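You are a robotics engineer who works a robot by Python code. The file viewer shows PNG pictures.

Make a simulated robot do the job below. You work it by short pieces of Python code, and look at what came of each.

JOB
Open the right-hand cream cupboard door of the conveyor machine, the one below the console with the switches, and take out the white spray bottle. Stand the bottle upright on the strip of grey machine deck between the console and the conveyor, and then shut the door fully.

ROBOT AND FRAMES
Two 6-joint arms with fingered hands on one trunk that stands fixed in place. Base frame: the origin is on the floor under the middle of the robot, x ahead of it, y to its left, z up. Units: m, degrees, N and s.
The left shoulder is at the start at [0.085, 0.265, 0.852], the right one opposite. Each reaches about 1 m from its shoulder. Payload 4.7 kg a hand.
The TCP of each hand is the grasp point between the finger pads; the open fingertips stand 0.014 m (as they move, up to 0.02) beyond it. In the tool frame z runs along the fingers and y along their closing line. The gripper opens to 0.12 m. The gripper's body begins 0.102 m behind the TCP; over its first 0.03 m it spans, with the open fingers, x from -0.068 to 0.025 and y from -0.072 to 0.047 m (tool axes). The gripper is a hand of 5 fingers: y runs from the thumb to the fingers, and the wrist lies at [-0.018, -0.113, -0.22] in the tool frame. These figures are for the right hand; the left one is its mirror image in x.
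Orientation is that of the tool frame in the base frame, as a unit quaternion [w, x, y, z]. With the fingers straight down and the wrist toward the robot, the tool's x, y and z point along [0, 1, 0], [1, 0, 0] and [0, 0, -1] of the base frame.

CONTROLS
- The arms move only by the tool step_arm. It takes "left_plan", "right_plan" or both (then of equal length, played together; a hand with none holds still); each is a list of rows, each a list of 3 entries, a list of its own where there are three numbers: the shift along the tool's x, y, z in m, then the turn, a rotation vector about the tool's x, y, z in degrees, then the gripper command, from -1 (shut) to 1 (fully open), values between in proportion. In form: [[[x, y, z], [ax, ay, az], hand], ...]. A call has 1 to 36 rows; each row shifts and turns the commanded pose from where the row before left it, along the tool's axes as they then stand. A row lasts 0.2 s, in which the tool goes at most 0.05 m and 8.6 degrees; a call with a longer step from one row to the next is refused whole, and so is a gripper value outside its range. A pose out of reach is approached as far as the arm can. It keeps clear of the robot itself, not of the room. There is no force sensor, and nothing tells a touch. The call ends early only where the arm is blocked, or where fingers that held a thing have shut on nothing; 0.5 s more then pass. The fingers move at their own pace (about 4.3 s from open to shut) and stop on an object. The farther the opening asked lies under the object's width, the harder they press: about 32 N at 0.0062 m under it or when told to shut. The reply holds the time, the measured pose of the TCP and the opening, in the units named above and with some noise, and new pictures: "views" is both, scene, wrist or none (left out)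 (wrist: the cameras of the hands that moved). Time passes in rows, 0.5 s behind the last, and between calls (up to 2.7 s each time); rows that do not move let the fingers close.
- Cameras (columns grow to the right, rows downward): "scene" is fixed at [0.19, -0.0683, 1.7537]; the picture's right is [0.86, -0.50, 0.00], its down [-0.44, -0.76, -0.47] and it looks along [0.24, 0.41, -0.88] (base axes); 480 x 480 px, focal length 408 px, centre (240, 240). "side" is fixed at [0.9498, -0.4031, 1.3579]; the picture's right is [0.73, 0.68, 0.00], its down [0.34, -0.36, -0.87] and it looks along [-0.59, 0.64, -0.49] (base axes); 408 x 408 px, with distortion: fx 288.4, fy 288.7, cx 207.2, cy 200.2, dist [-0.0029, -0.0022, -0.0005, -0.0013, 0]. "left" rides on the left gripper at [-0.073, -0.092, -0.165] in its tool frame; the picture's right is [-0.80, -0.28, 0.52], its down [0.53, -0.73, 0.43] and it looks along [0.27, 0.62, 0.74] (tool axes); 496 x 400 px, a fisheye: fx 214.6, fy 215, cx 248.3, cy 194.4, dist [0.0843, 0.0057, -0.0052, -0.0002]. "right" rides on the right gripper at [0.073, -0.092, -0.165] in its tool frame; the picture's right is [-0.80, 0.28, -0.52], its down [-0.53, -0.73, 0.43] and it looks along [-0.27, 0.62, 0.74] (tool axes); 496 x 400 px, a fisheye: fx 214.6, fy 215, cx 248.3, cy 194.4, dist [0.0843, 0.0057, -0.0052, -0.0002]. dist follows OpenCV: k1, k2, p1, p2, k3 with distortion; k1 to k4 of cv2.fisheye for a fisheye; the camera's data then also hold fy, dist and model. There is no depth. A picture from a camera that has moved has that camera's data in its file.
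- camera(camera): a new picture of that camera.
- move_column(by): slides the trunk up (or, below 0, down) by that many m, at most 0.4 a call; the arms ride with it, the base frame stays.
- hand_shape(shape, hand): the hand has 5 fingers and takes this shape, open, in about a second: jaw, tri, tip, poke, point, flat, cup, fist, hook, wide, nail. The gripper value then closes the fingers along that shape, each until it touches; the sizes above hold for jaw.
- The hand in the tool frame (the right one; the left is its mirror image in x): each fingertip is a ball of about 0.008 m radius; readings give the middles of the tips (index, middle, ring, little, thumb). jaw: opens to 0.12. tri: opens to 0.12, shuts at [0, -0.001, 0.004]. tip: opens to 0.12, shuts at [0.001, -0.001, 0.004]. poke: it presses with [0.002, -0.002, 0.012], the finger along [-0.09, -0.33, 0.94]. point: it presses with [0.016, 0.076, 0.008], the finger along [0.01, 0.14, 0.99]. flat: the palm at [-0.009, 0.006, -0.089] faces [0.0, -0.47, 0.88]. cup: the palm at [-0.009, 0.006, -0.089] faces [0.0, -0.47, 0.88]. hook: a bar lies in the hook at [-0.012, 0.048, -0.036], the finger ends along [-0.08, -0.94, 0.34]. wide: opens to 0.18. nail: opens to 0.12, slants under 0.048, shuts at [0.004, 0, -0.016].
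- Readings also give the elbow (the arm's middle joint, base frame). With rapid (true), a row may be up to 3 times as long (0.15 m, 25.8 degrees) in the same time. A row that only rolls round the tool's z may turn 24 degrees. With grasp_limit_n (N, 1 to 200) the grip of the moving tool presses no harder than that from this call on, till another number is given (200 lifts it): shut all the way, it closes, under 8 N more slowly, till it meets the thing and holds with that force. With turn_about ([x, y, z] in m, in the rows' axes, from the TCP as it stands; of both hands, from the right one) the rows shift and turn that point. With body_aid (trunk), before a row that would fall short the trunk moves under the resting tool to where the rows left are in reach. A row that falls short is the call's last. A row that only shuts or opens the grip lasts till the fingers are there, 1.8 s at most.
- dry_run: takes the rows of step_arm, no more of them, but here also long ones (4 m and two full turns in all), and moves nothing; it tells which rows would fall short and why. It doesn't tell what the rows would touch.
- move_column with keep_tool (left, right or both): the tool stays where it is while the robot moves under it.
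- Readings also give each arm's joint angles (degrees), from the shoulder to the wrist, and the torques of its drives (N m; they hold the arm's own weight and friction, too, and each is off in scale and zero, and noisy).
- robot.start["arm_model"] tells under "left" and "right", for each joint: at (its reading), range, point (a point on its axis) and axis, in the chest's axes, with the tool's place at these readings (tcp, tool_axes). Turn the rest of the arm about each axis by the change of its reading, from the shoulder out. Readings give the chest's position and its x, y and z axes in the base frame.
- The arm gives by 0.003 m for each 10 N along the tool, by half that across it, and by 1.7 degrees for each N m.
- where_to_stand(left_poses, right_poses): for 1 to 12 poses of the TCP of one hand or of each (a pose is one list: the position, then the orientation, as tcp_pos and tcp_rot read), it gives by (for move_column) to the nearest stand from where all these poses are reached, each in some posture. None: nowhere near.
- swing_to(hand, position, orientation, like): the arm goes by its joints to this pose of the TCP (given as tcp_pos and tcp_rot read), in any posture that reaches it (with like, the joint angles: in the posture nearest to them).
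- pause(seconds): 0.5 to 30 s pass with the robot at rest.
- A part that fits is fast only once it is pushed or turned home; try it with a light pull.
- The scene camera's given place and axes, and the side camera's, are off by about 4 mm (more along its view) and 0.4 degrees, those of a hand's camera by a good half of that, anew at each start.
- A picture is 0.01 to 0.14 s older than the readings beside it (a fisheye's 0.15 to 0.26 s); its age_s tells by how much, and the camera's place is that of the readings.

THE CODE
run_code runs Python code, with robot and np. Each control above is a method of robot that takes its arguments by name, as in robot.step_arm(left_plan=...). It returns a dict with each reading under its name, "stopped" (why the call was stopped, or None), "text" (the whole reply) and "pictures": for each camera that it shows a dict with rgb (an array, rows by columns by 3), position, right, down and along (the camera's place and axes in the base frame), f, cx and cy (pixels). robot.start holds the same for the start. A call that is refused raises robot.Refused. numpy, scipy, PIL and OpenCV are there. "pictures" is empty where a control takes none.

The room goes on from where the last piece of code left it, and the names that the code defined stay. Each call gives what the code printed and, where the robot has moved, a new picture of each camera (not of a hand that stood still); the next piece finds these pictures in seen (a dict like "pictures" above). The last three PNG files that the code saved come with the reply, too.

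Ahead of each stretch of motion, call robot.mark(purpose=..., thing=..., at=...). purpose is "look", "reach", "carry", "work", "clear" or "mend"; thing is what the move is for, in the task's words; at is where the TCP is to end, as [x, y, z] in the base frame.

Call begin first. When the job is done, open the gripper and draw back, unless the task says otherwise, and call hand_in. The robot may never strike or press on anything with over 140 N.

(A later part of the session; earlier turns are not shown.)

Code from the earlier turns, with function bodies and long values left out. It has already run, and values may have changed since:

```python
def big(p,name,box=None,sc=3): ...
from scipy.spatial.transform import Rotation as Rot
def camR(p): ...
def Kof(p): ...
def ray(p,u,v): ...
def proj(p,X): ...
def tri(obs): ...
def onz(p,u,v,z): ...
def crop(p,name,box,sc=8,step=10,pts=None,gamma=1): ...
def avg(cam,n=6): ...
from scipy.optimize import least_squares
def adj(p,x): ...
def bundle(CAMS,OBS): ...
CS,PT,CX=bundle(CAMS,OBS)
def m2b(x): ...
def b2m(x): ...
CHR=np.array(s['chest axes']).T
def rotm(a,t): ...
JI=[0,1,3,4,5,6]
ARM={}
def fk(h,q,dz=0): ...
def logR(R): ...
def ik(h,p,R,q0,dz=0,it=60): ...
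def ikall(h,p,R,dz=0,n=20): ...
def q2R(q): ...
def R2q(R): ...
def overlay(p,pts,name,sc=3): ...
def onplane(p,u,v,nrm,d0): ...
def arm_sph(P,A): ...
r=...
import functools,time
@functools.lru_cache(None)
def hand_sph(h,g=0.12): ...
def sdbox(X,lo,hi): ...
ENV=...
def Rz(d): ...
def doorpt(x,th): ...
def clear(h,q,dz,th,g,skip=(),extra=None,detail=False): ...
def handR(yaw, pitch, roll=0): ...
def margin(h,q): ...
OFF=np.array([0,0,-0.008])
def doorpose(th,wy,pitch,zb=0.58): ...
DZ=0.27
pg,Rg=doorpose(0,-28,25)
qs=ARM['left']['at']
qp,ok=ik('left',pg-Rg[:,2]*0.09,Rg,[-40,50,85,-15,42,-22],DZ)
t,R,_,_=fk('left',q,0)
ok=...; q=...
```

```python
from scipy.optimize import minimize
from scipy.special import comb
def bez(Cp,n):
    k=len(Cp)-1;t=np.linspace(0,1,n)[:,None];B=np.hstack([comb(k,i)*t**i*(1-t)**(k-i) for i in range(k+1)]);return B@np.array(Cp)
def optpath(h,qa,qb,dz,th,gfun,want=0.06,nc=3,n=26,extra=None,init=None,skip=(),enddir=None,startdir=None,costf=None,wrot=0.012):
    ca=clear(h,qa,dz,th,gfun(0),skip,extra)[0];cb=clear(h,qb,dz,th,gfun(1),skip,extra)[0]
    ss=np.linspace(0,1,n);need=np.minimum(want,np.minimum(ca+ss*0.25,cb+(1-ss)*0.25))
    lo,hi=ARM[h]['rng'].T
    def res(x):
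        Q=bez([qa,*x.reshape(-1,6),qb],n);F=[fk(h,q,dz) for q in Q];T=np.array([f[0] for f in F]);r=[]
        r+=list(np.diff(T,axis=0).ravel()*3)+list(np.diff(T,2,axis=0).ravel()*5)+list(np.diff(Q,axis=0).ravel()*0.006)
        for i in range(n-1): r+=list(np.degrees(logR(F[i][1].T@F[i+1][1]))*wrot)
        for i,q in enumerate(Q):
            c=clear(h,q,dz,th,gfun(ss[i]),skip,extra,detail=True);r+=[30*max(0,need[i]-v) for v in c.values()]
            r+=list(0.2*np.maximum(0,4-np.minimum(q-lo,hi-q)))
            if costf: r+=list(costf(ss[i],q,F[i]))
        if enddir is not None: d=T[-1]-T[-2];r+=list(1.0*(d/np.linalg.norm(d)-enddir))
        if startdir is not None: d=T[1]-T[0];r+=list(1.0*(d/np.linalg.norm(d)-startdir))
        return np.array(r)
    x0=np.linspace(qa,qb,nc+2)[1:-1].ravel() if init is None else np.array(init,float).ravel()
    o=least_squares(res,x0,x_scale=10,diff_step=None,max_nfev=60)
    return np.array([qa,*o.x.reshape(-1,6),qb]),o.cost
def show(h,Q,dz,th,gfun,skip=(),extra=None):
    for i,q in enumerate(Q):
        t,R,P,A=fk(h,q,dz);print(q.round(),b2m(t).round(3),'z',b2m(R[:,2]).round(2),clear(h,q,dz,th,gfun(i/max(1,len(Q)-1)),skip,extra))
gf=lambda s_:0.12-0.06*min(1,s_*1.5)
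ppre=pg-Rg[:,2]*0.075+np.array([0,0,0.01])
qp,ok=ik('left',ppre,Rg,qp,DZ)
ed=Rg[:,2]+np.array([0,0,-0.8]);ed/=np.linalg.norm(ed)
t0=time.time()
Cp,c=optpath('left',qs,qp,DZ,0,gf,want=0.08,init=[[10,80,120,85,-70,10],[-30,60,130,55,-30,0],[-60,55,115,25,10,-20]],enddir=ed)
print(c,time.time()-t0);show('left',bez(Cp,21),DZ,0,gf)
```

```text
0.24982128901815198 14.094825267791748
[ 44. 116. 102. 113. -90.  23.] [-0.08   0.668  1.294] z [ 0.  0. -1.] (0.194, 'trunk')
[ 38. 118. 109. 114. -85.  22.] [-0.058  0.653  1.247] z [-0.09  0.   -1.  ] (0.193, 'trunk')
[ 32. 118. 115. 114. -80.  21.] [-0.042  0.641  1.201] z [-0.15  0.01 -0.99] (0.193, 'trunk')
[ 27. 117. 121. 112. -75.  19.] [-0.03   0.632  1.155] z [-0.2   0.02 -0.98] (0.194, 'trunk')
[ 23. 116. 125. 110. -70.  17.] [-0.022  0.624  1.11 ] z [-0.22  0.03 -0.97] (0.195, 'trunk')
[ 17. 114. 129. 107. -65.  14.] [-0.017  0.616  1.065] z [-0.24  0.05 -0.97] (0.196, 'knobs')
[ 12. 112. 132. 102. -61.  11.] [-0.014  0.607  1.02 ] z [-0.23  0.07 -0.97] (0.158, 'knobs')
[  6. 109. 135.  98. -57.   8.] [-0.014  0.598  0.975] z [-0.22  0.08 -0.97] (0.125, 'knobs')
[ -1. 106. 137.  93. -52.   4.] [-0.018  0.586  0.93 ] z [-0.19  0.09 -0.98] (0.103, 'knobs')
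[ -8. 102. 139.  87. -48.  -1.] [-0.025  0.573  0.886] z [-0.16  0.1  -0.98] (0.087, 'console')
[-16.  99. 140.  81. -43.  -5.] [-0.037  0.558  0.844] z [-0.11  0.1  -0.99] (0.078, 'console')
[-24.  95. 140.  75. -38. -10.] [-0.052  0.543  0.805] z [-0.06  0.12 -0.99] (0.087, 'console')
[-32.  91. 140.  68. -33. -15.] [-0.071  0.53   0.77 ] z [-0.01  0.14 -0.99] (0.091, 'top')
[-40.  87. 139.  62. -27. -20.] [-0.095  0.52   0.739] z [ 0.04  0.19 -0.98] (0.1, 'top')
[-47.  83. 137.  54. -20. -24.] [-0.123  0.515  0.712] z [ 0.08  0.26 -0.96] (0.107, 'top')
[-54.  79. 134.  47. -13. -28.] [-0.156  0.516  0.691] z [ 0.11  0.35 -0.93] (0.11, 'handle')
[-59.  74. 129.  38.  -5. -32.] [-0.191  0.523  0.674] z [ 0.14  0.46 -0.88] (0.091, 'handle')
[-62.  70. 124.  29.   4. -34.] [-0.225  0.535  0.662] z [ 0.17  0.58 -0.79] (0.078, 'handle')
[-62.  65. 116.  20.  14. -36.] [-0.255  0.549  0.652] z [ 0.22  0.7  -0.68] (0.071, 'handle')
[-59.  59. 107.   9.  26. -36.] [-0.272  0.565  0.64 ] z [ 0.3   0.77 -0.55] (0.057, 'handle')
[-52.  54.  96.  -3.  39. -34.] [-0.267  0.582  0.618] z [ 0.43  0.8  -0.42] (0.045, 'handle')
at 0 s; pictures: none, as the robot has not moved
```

```python
robot.mark(purpose='reach',thing='right-hand cupboard door handle',at=[float(x) for x in pg])
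r=robot.move_column(by=DZ);print(r['text'])
def jq(r,h='left'): return np.array(r[h+'_joint angles'])[JI]
def pose(r,h='left'): return np.array(r[h+'_tcp_pos']),q2R(r[h+'_tcp_rot'])
def resample(poses,vmax=0.04,wmax=7.5,ease=True,extra=None):
    d=[0]
    for i,((p0,R0),(p1,R1)) in enumerate(zip(poses[:-1],poses[1:])):
        d.append(d[-1]+max(np.linalg.norm(p1-p0)/vmax,np.degrees(np.linalg.norm(logR(R0.T@R1)))/wmax,extra[i] if extra is not None else 0,1e-9))
    d=np.array(d);n=int(np.ceil(d[-1]+(1.6 if ease else 0)));w=np.ones(n)
    if ease and n>=4: w[0]=w[-1]=0.4;w[1]=w[-2]=0.8
    tt=np.cumsum(w)/w.sum()*d[-1];out=[];fr=[]
    for x in tt:
        f=np.interp(x,d,np.arange(len(d)));i=min(int(f),len(d)-2);a=f-i
        (p0,R0),(p1,R1)=poses[i],poses[i+1];out.append((p0+(p1-p0)*a,R0@Rot.from_rotvec(logR(R0.T@R1)*a).as_matrix()));fr.append(f/(len(d)-1))
    return out,fr
def gcmd(g): return float(np.clip(g/0.06-1,-1,1))
def mkrows(start,poses,gs):
    p,R=start;rows=[]
    if np.isscalar(gs): gs=[gs]*len(poses)
    for (p1,R1),g in zip(poses,gs):
        rows.append([[float(x) for x in R.T@(p1-p)],[float(x) for x in np.degrees(Rot.from_matrix(R.T@R1).as_rotvec())],gcmd(g)]);p,R=p1,R1
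    return rows
CHR=Rot.from_matrix(CHR).as_matrix()
Q=bez(Cp,200);dense=[fk('left',q,DZ)[:2] for q in Q]
ps,fr=resample(dense);rows=mkrows(dense[0],ps,[gf(f) for f in fr]);print(len(rows))
d=robot.dry_run(left_plan=rows);print(d)
```

```text
t: 3.9
left_tcp_pos: [0.4185, 0.531, 1.2925]
left_tcp_rot: [0.0, 0.707, 0.707, -0.001]
left_opening: 0.1197
left_shape: jaw
left_fingertips: [[-0.0076, 0.0687, 0.0042], [0.0133, 0.0678, 0.0045], [0.0332, 0.069, -0.0007], [0.0508, 0.067, -0.0217], [-0.0002, -0.0689, 0.0031]]
left_joint angles: [43.7, 116.3, 0.0, 102.5, 113.2, -90.3, 23.4]
left_joint torques: [6.57, 16.66, 0.73, -4.65, -0.23, 1.21, -0.1]
left_elbow: [0.0618, 0.649, 1.3149]
right_tcp_pos: [0.6863, 0.1234, 1.3598]
right_tcp_rot: [0.0, 0.708, 0.706, -0.001]
right_opening: 0.1196
right_shape: jaw
right_fingertips: [[0.0076, 0.068, 0.0036], [-0.0128, 0.0677, 0.0055], [-0.0337, 0.0689, 0.0002], [-0.0514, 0.0668, -0.0221], [0.0002, -0.0682, 0.0035]]
right_joint angles: [122.0, -0.2, 0.0, 34.2, 12.2, -113.5, 33.1]
right_joint torques: [27.13, 14.65, 1.54, 5.65, -0.84, 1.62, 0.34]
right_elbow: [0.4178, -0.0628, 1.3445]
trunk travel left (down, up): [-0.593, 0.347]
chest position: [0.0029, 0.0033, 1.1152]
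chest axes: [[1.0, 0.0, -0.003], [0.0, 1.0, -0.0028], [0.003, 0.0028, 1.0]]
25
{'stopped': None, 'text': 'every row is in reach\nleft fingertips at the last pose, as now bent (base frame): [[0.243, 0.536, 0.608], [0.252, 0.539, 0.626], [0.256, 0.539, 0.646], [0.244, 0.537, 0.672], [0.205, 0.668, 0.615]]', 'every row is in reach': '', 'left fingertips at the last pose, as now bent (base frame)': [[0.243, 0.536, 0.608], [0.252, 0.539, 0.626], [0.256, 0.539, 0.646], [0.244, 0.537, 0.672], [0.205, 0.668, 0.615]], 'pictures': {}}
at 4 s; pictures: scene, right, left, side
```

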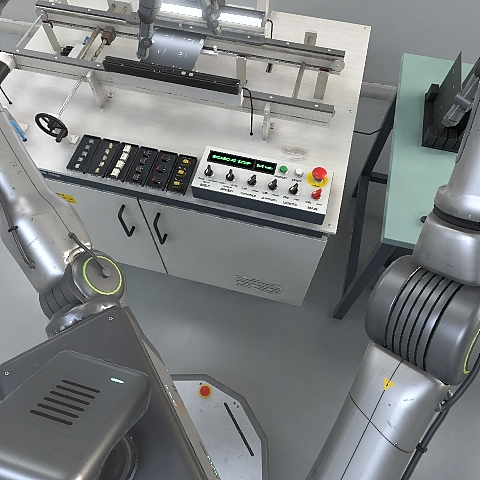

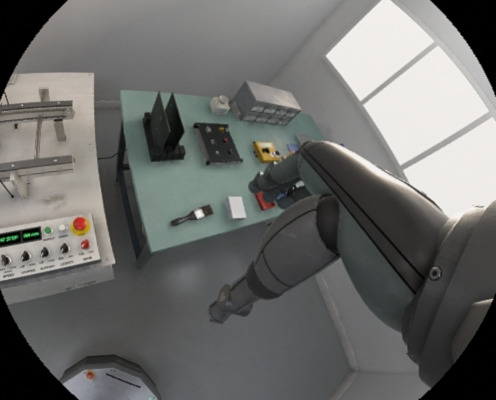

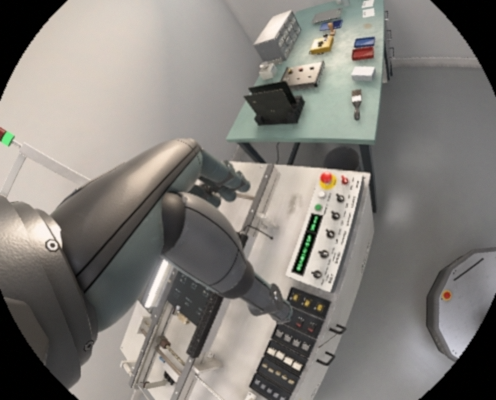

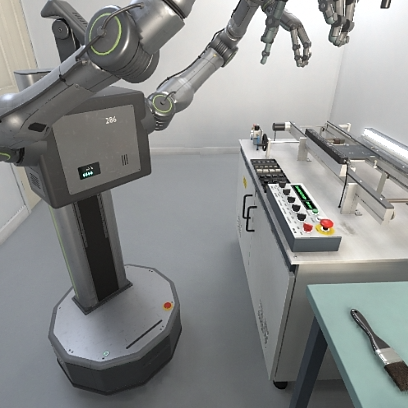

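```python
REF={c:avg(c,4) for c in('scene','side','left','right')}
ENV['leftstuff']=([-0.89,0.68,0.77],[-0.53,0.97,0.95])
print(min(clear('left',q,DZ,0,0.1,detail=True)['leftstuff'] for q in Q[::5]))
r=robot.step_arm(left_plan=rows);print(r['text'])
print(ppre,R2q(Rg))
```

```text
0.18567755155367627
t: 10.6
left_tcp_pos: [0.3108, 0.43, 0.752]
left_tcp_rot: [-0.031, 0.955, 0.285, 0.078]
left_opening: 0.0608
left_shape: jaw
left_fingertips: [[-0.0072, 0.0391, 0.0042], [0.0129, 0.0389, 0.0047], [0.032, 0.0395, -0.0001], [0.0498, 0.042, -0.015], [-0.0002, -0.0402, 0.003]]
left_joint angles: [-66.0, 129.0, 0.0, 138.2, -60.1, -24.9, 115.8]
left_joint torques: [8.39, 4.42, 0.44, 3.62, -0.14, -0.93, -0.07]
left_elbow: [0.2084, 0.6316, 1.2786]
left hand out of reach, approached as far as the arm can: row 16 (row 16: joint 1 at its end (1 is at the shoulder); short by 0.021 m and 2.0 degrees)
right_tcp_pos: [0.6863, 0.1237, 1.3601]
right_tcp_rot: [0.0, 0.708, 0.706, -0.001]
right_opening: 0.1196
right_shape: jaw
right_fingertips: [[0.0076, 0.068, 0.0036], [-0.0128, 0.0677, 0.0055], [-0.0337, 0.0689, 0.0002], [-0.0514, 0.0668, -0.0221], [0.0002, -0.0682, 0.0035]]
right_joint angles: [122.1, -0.2, 0.0, 34.1, 12.2, -113.6, 33.2]
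right_joint torques: [26.99, 14.19, 1.64, 5.79, -0.97, 1.57, 0.36]
right_elbow: [0.4178, -0.0628, 1.3445]
left joints allow a turn about the tool's z of: [50.0, 0.0]
trunk travel left (down, up): [-0.593, 0.347]
chest position: [0.0031, 0.0034, 1.1154]
chest axes: [[1.0, 0.0, -0.0032], [0.0, 1.0, -0.0029], [0.0032, 0.0029, 1.0]]
[0.2227 0.601  0.6183] [np.float64(-0.07941793870991441), np.float64(0.8341275189326864), np.float64(0.12466119295735356), np.float64(0.5313978360331537)]
at 11 s; pictures: scene, left, side
```

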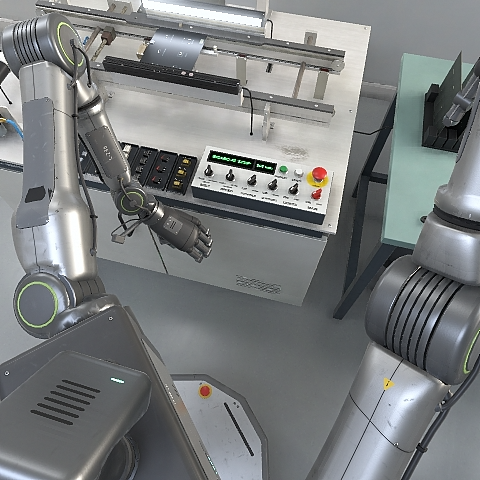

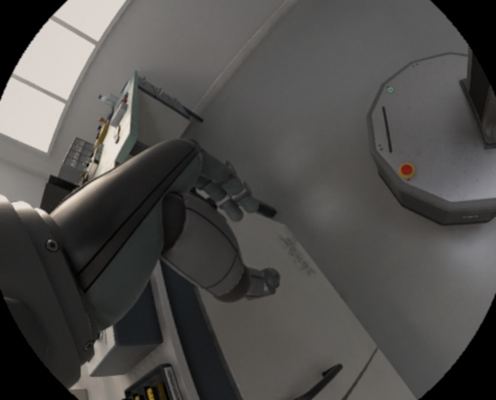

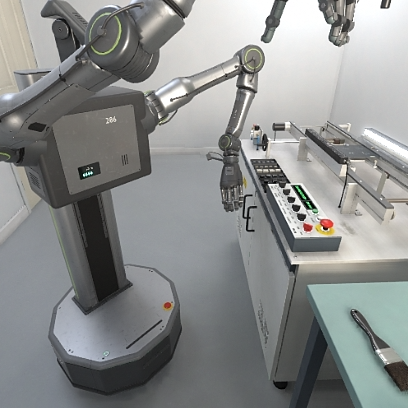

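```python
qn=jq(r)
print(ikall('left',*fk('left',qn,DZ)[:2],DZ,40))
show('left',np.linspace(qn,qp,13),DZ,0,lambda s_:0.06)
```

```text
[array([-38.3999,  90.6554, 139.7536,  61.8648, -26.9525, -14.6372]), array([ -38.4237,   90.6786,  139.7521, -118.1347,   26.9147,  165.3662]), array([-65.9927, 128.9907, 138.2025, -60.0873, -24.8899, 115.7849]), array([-66.    , 129.0188, 138.1917, 119.8733,  24.9142, -64.1642])]
[-66. 129. 138. -60. -25. 116.] [-0.086  0.522  0.754] z [ 0.02  0.17 -0.99] (0.098, 'top')
[-65. 123. 135. -55. -20. 103.] [-0.117  0.554  0.742] z [-0.01  0.26 -0.96] (0.07, 'top')
[-64. 116. 131. -51. -14.  91.] [-0.148  0.577  0.73 ] z [-0.03  0.33 -0.94] (0.05, 'top')
[-62. 110. 128. -46.  -9.  78.] [-0.177  0.594  0.718] z [-0.04  0.38 -0.92] (0.038, 'top')
[-61. 104. 124. -41.  -3.  66.] [-0.203  0.604  0.704] z [-0.03  0.41 -0.91] (0.031, 'top')
[-60.  98. 121. -36.   2.  53.] [-0.225  0.608  0.691] z [ 0.    0.44 -0.9 ] (0.031, 'top')
[-59.  91. 117. -31.   7.  41.] [-0.242  0.608  0.676] z [ 0.05  0.47 -0.88] (0.035, 'top')
[-58.  85. 114. -27.  13.  28.] [-0.254  0.605  0.662] z [ 0.12  0.5  -0.86] (0.029, 'handle')
[-57.  79. 110. -22.  18.  16.] [-0.261  0.601  0.65 ] z [ 0.2   0.54 -0.82] (0.028, 'handle')
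[-55.  73. 106. -17.  23.   3.] [-0.264  0.596  0.638] z [ 0.28  0.59 -0.76] (0.028, 'handle')
[-54.  66. 103. -12.  29.  -9.] [-0.266  0.591  0.629] z [ 0.36  0.65 -0.67] (0.033, 'handle')
[-53.  60.  99.  -8.  34. -22.] [-0.266  0.587  0.623] z [ 0.41  0.72 -0.56] (0.038, 'handle')
[-52.  54.  96.  -3.  39. -34.] [-0.267  0.582  0.618] z [ 0.43  0.8  -0.42] (0.045, 'handle')
at 11 s; pictures: none, as the robot has not moved
```

```python
ppre=pg-Rg[:,2]*0.11+np.array([0,0,-0.005])
qp,ok=ik('left',ppre,Rg,qp,DZ);print(qp,ok)
cs=[clear('left',q,DZ,0,0.06) for q in np.linspace(qn,qp,25)];print(min(cs))
assert ok and min(cs)[0]>0.038
def like(q): return [float(x) for x in np.insert(q,2,0)]
def fl(x): return [float(a) for a in x]
robot.mark(purpose='reach',thing='right-hand cupboard door handle',at=fl(pg))
r=robot.swing_to(hand='left',position=fl(ppre),orientation=fl(R2q(Rg)),like=like(qp))
def rep(r,h='left'):
    p,R=pose(r,h);print('t',r['t'],'stopped',r['stopped'],'M',b2m(p).round(4),'z',b2m(R[:,2]).round(3),'open',r[h+'_opening'],'q',jq(r,h),'tq',np.array(r[h+'_joint torques'])[JI],'chest',r['chest position'])
    for l in r['text'].split('\n'):
        if not l.startswith(('t:','left_','right_','trunk tr','chest')): print(l)
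rep(r);print(b2m(ppre),b2m(Rg[:,2]))
```

```text
[-55.0553  52.5443  96.3639  -2.1348  41.3287 -36.9973] True
(0.038, 'handle')
Traceback (most recent call last):
  File "code20", line 5, in <module>
    assert ok and min(cs)[0]>0.038
           ^^^^^^^^^^^^^^^^^^^^^^^
AssertionError
at 11 s; pictures: none, as the robot has not moved
```

```python
def like(q): return [float(x) for x in np.insert(q,2,0)]
def fl(x): return [float(a) for a in x]
def rep(r,h='left'):
    p,R=pose(r,h);print('t',r['t'],'stopped',r['stopped'],'M',b2m(p).round(4),'z',b2m(R[:,2]).round(3),'open',r[h+'_opening'],'q',jq(r,h),'tq',np.array(r[h+'_joint torques'])[JI],'chest',r['chest position'])
    for l in r['text'].split('\n'):
        if not l.startswith(('t:','left_','right_','trunk tr','chest')): print(l)
robot.mark(purpose='reach',thing='right-hand cupboard door handle',at=fl(pg))
r=robot.swing_to(hand='left',position=fl(ppre),orientation=fl(R2q(Rg)),like=like(qp))
rep(r);print(b2m(ppre),b2m(Rg[:,2]))
```

```text
t 16.5 stopped None M [-0.2829  0.555   0.6183] z [ 0.425  0.801 -0.422] open 0.0608 q [-55.6  52.7  97.   -1.3  41.  -38. ] tq [-10.03  12.77   4.38   0.95   1.46   0.09] chest [0.0027, 0.0044, 1.1143]
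[-0.2824  0.5544  0.6181] [ 0.4255  0.8002 -0.4226]
at 16 s; pictures: scene, left, side
```

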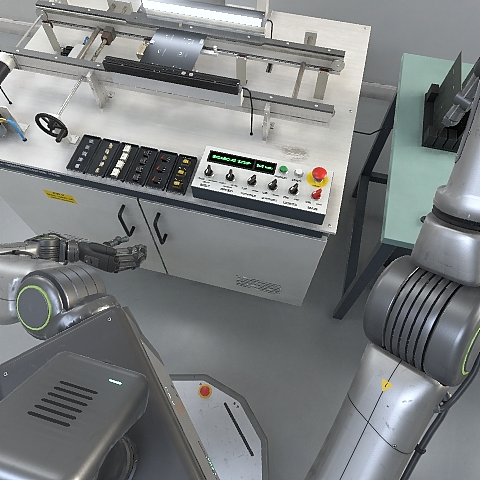

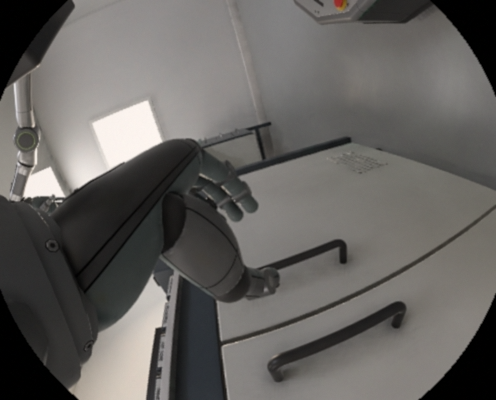

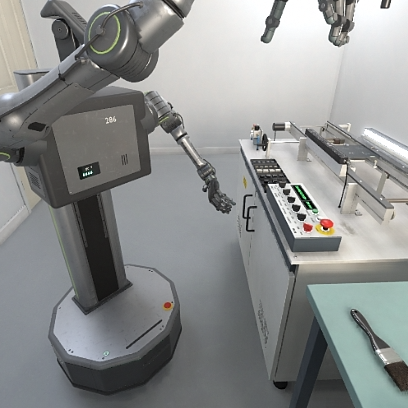

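```python
L2=avg('left',3)
pts=[m2b([u,n,z]) for u in(-0.239,-0.359) for n,z in[(0.677,0.497),(0.636,0.497),(0.636,0.53),(0.636,0.56),(0.636,0.6),(0.636,0.638),(0.677,0.638)]]+[m2b([-0.299,0.677,z]) for z in(0.103,0.3,0.5,0.6,0.695)]+[m2b([0.29,0.677,0.103])]
p,R=pose(r);pts+=[p+R@np.array(f) for f in r['left_fingertips']]
crop(L2,'a.png',(180,120,496,400),4,pts=pts,gamma=0.8)
for g in(0.06,0.05,0.04,0.012):
    q,ok=ik('left',pg,Rg,qp,DZ);print(g,clear('left',q,DZ,0,g,('handle',)))
```

```text
0.06 (0.005, 'door')
0.05 (0.007, 'door')
0.04 (0.01, 'door')
0.012 (0.016, 'door')
at 16 s; pictures: a.png
```

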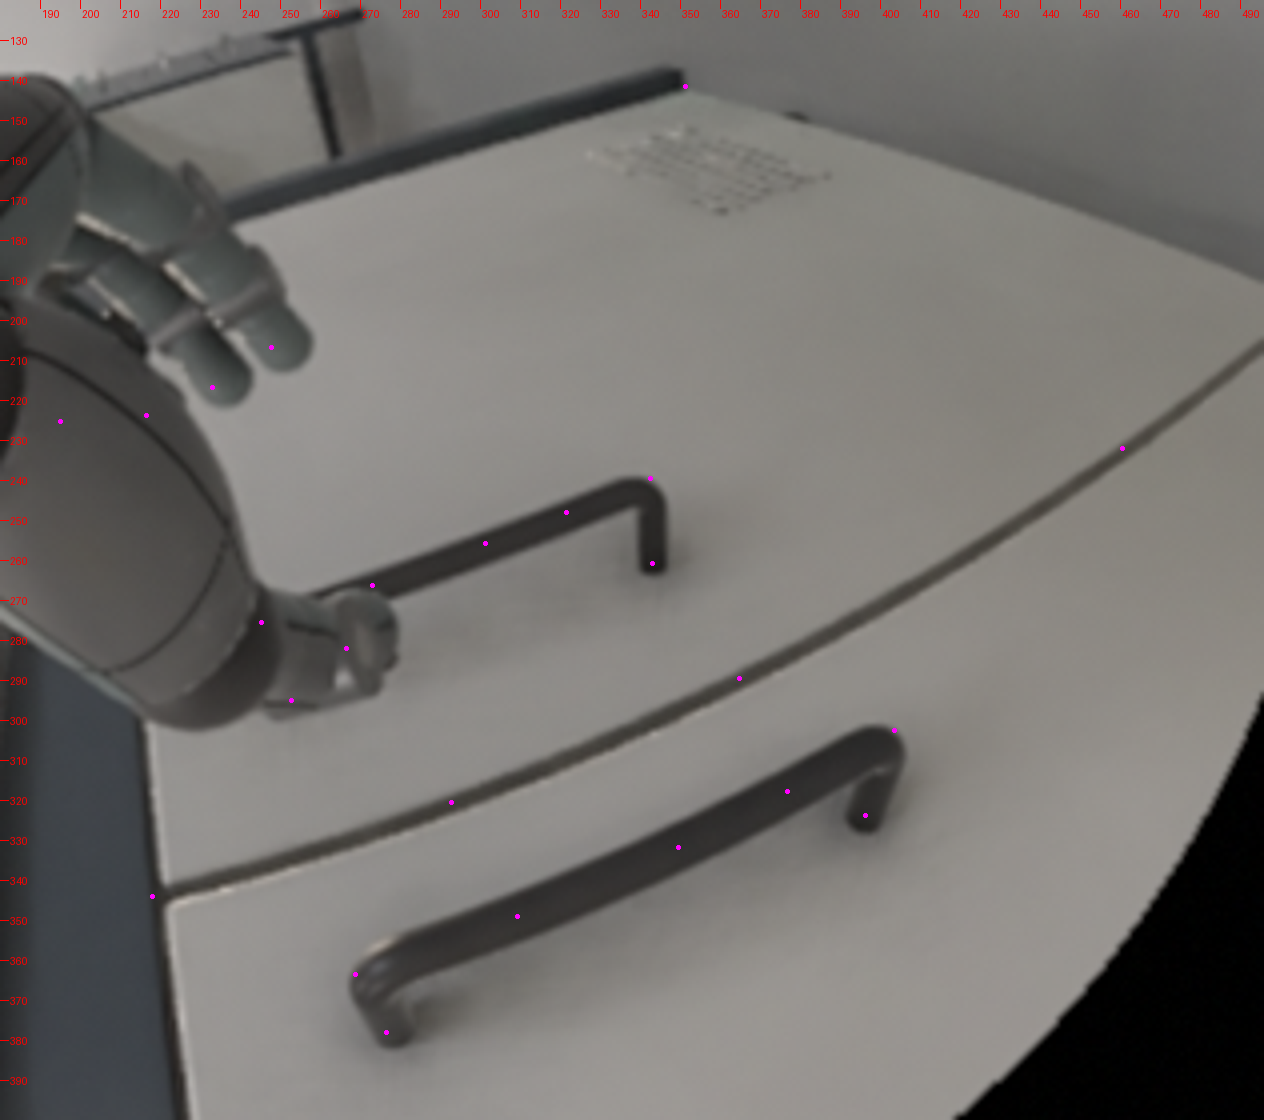

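```python
OFF=np.array([0,0,-0.011])
pg,Rg=doorpose(0,-28,25,0.575)
def line(a,b,n=30):
    return [(a[0]+(b[0]-a[0])*f,a[1]@Rot.from_rotvec(logR(a[1].T@b[1])*f).as_matrix()) for f in np.linspace(0,1,n)]
CMD={'left':(ppre,Rg)}
def go(poses,gs,h='left',**kw):
    rows=mkrows(CMD[h],poses,gs)
    r=robot.step_arm(**{h+'_plan':rows},**kw);CMD[h]=poses[-1];rep(r,h)
    p,R=pose(r,h);print('err M',b2m(p-poses[-1][0]).round(4),np.degrees(logR(poses[-1][1].T@R)).round(1));return r
ps,fr=resample(line(CMD['left'],(pg,Rg)),vmax=0.025)
r=go(ps+[ps[-1]]*2,[0.038]*len(ps)+[0,0]);print(r['left_fingertips'])
```

```text
t 20.2 stopped None M [-0.235   0.6454  0.5688] z [ 0.423  0.802 -0.422] open 0.0002 q [-39.4  49.6  85.9 -15.   40.1 -23.6] tq [-5.93 16.35  6.47  1.29  1.93 -0.03] chest [0.0026, 0.005, 1.117]
left joints allow a turn about the tool's z of: [40.0, -220.0]
err M [-0.0007  0.0006 -0.0016] [ 0.2  0.1 -0.2]
[[-0.0059, 0.0066, 0.005], [0.0138, 0.0014, 0.0014], [0.032, 0.0016, -0.0003], [0.0504, 0.0052, -0.0136], [0.0012, 0.0002, 0.0002]]
at 20 s; pictures: scene, left, side
```

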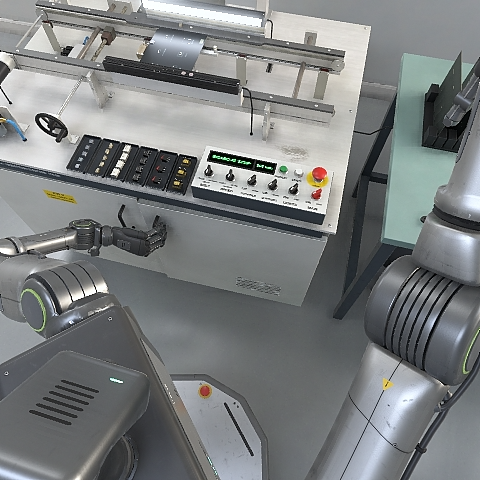

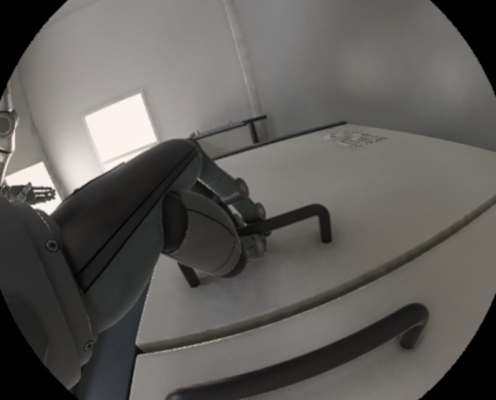

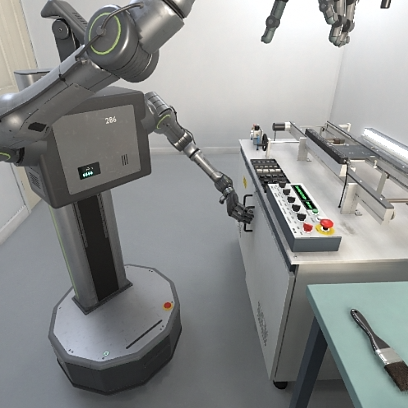

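```python
crop(avg('left',3),'a.png',(160,140,350,300),6,gamma=0.55)
q=jq(r)
for th in range(0,42,4):
    q,ok=ik('left',*doorpose(th,-28,25,0.575),q,DZ);c=clear('left',q,DZ,th,0.005,('handle',),detail=True);print(th,q.round(),ok,{k:round(float(c[k]),3) for k in('trunk','column','door')})
ps,fr=resample([doorpose(th,-28,25,0.575) for th in np.linspace(0,26,60)],vmax=0.018)
print(robot.dry_run(left_plan=mkrows(CMD['left'],ps,0))['text'],len(ps))
```

```text
0 [-39.  49.  85. -16.  40. -23.] True {'trunk': 0.161, 'column': 0.208, 'door': 0.015}
4 [-43.  47.  90. -16.  38. -25.] True {'trunk': 0.155, 'column': 0.201, 'door': 0.015}
8 [-46.  45.  94. -17.  36. -27.] True {'trunk': 0.147, 'column': 0.193, 'door': 0.015}
12 [-48.  42.  98. -20.  35. -27.] True {'trunk': 0.138, 'column': 0.184, 'door': 0.015}
16 [-51.  38. 102. -25.  33. -27.] True {'trunk': 0.127, 'column': 0.172, 'door': 0.015}
20 [-53.  34. 105. -30.  32. -25.] True {'trunk': 0.114, 'column': 0.16, 'door': 0.015}
24 [-55.  29. 108. -37.  32. -22.] True {'trunk': 0.101, 'column': 0.145, 'door': 0.015}
28 [-56.  24. 111. -45.  32. -19.] True {'trunk': 0.085, 'column': 0.128, 'door': 0.015}
32 [-58.  18. 113. -54.  33. -15.] True {'trunk': 0.068, 'column': 0.109, 'door': 0.015}
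36 [-59.  11. 114. -62.  35. -13.] True {'trunk': 0.05, 'column': 0.089, 'door': 0.015}
40 [-60.   5. 116. -69.  38. -11.] True {'trunk': 0.03, 'column': 0.063, 'door': 0.011}
every row is in reach
left fingertips at the last pose, as now bent (base frame): [[0.187, 0.402, 0.563], [0.191, 0.409, 0.582], [0.197, 0.41, 0.6], [0.193, 0.406, 0.623], [0.183, 0.408, 0.572]] 15
at 20 s; pictures: scene, side, a.png
```

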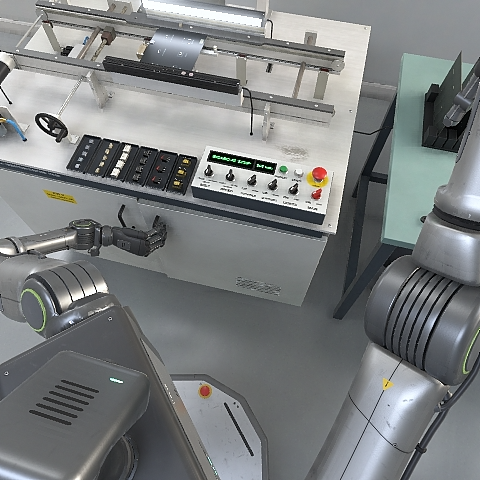

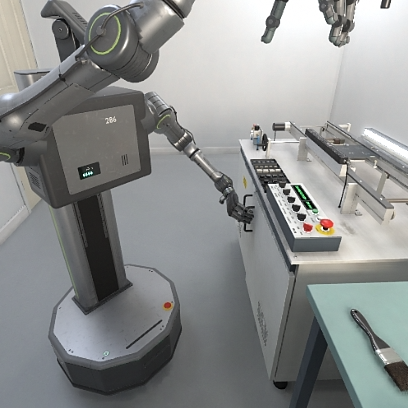

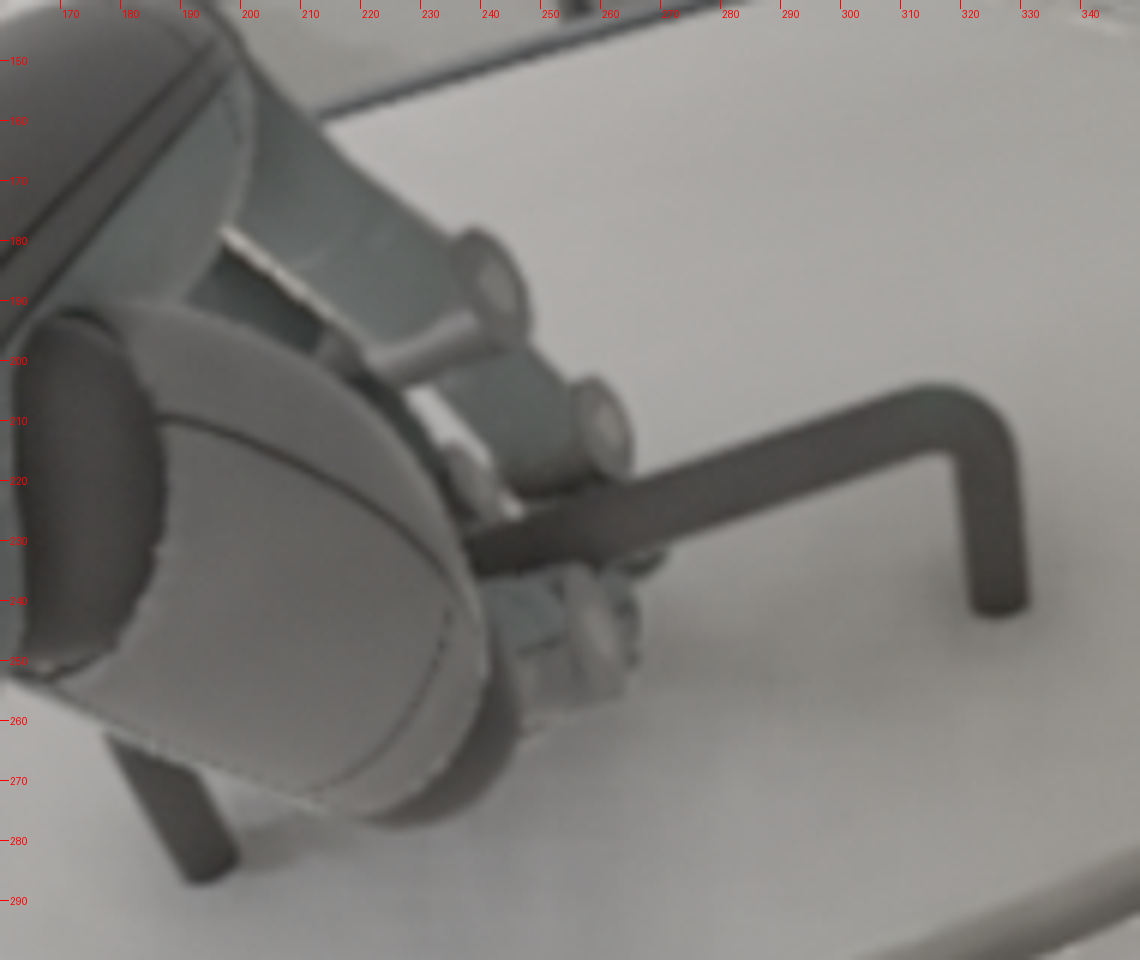

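```python
ths=[0.5,1.2,2.2,3.6,5.4,7.5,9.7,11.9,14.1,16.3,18.5,20.5,22.2,23.4,24]
ps=[doorpose(th,-28,25,0.575) for th in ths]
robot.mark(purpose='work',thing='right-hand cupboard door',at=fl(doorpose(38,-28,25,0.575)[0]))
r=go(ps,0);print(r['left_fingertips'])
def SC(n=4): return adj(avg('scene',n),CX['S'])
def SD(n=4): return adj(avg('side',n),CX['D'])
S2=SC();D2=SD()
def doorpts(th): return [m2b(doorpt(x,th)) for x in([-0.298,0.677,0.695],[-0.298,0.677,0.103],[0.289,0.677,0.695],[0.289,0.677,0.103],[-0.239,0.677,0.638],[-0.239,0.677,0.497])]
crop(S2,'a.png',(110,170,350,370),5,pts=doorpts(24),gamma=0.7);crop(D2,'b.png',(150,160,320,400),5,pts=doorpts(24))
```

```text
t 23.7 stopped None M [-0.1658  0.4342  0.5702] z [ 0.421  0.803 -0.421] open 0.0002 q [-54.9  28.5 108.6 -37.2  31.4 -22.7] tq [-14.16   8.71   7.83   0.92   1.18   0.04] chest [0.0011, 0.0027, 1.1144]
left joints allow a turn about the tool's z of: [80.0, -150.0]
err M [ 0.0025 -0.0001 -0.0002] [ 0.3  0.1 -0.1]
[[-0.0067, 0.007, 0.0051], [0.0138, 0.0014, 0.0014], [0.0322, -0.0032, -0.0019], [0.0512, 0.0047, -0.0142], [0.0005, 0.0004, -0.0009]]
at 24 s; pictures: scene, left, side, a.png, b.png
```

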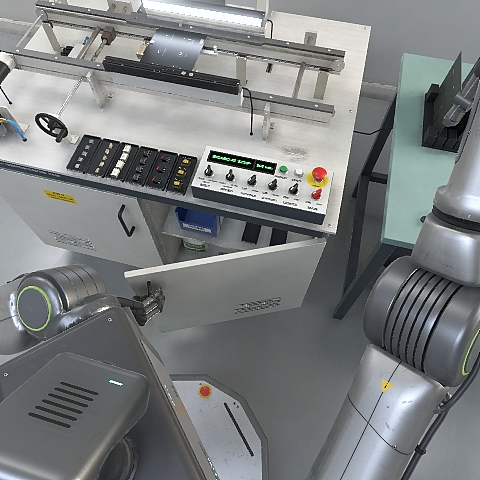

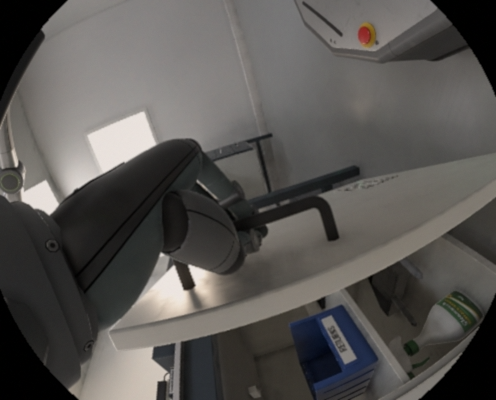

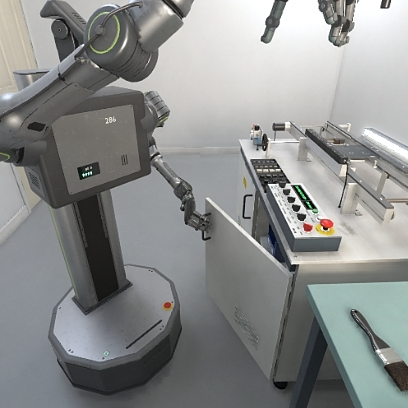

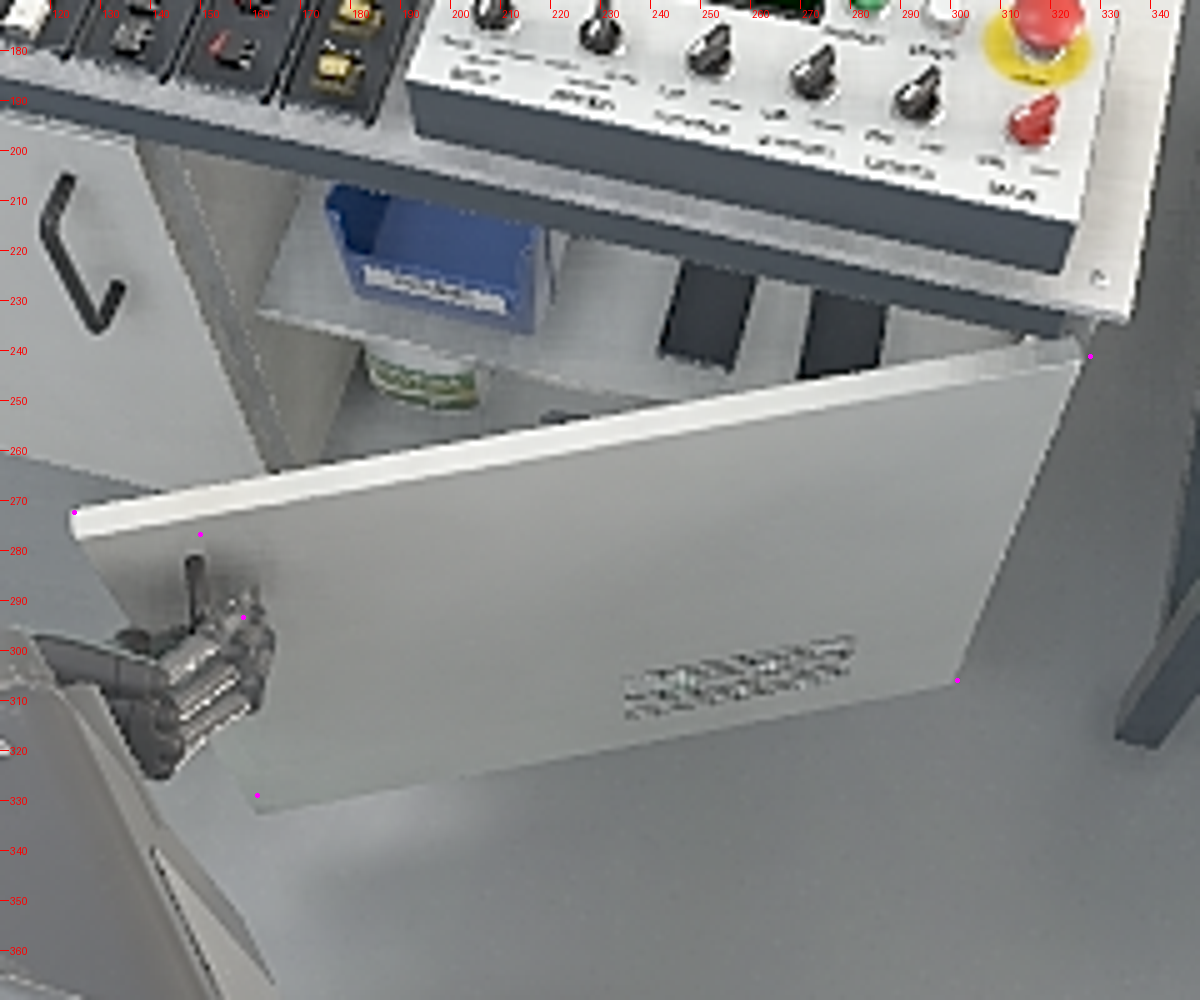

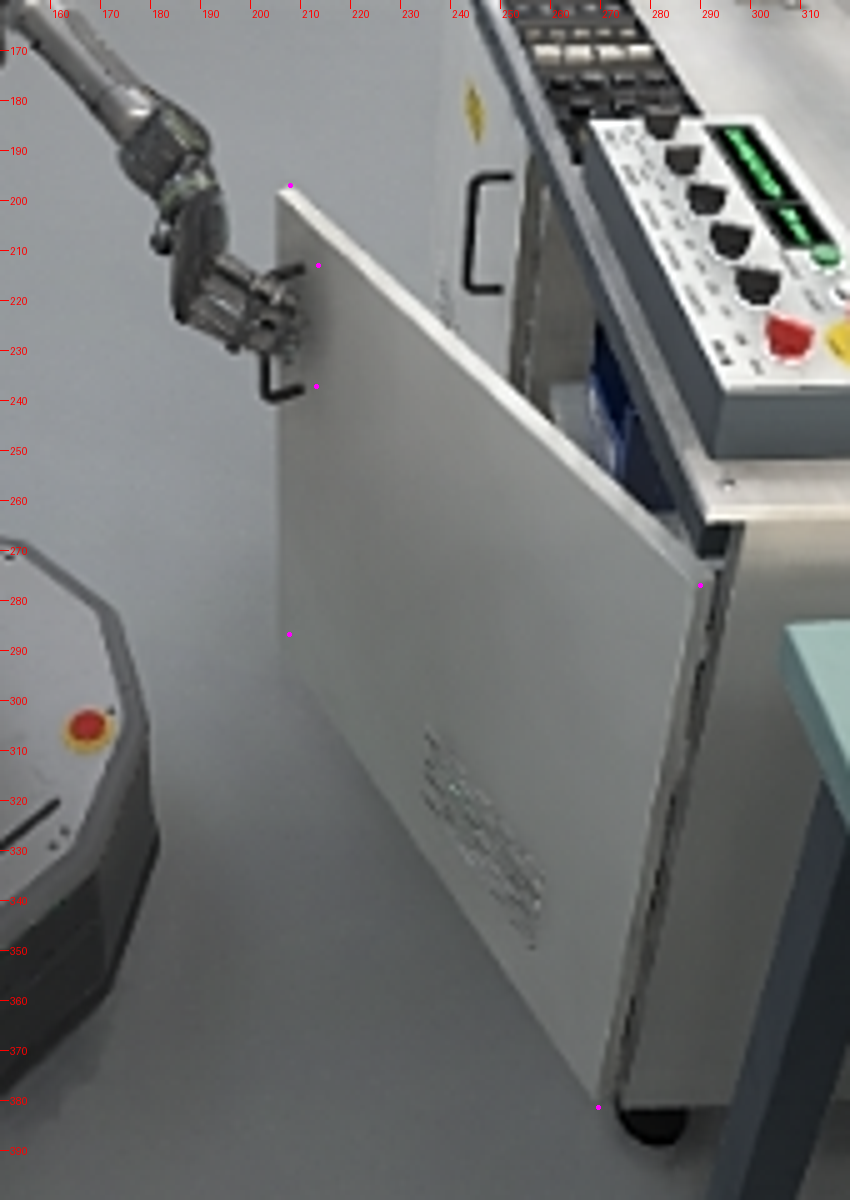

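```python
L3=avg('left',8)
crop(L3,'a.png',(280,220,496,400),6,gamma=0.55)
crop(L3,'b.png',(375,280,496,390),11,gamma=0.55)
S2=SC(8)
crop(S2,'c.png',(130,190,280,280),9,gamma=0.7)
```

```text
at 24 s; pictures: a.png, b.png, c.png
```

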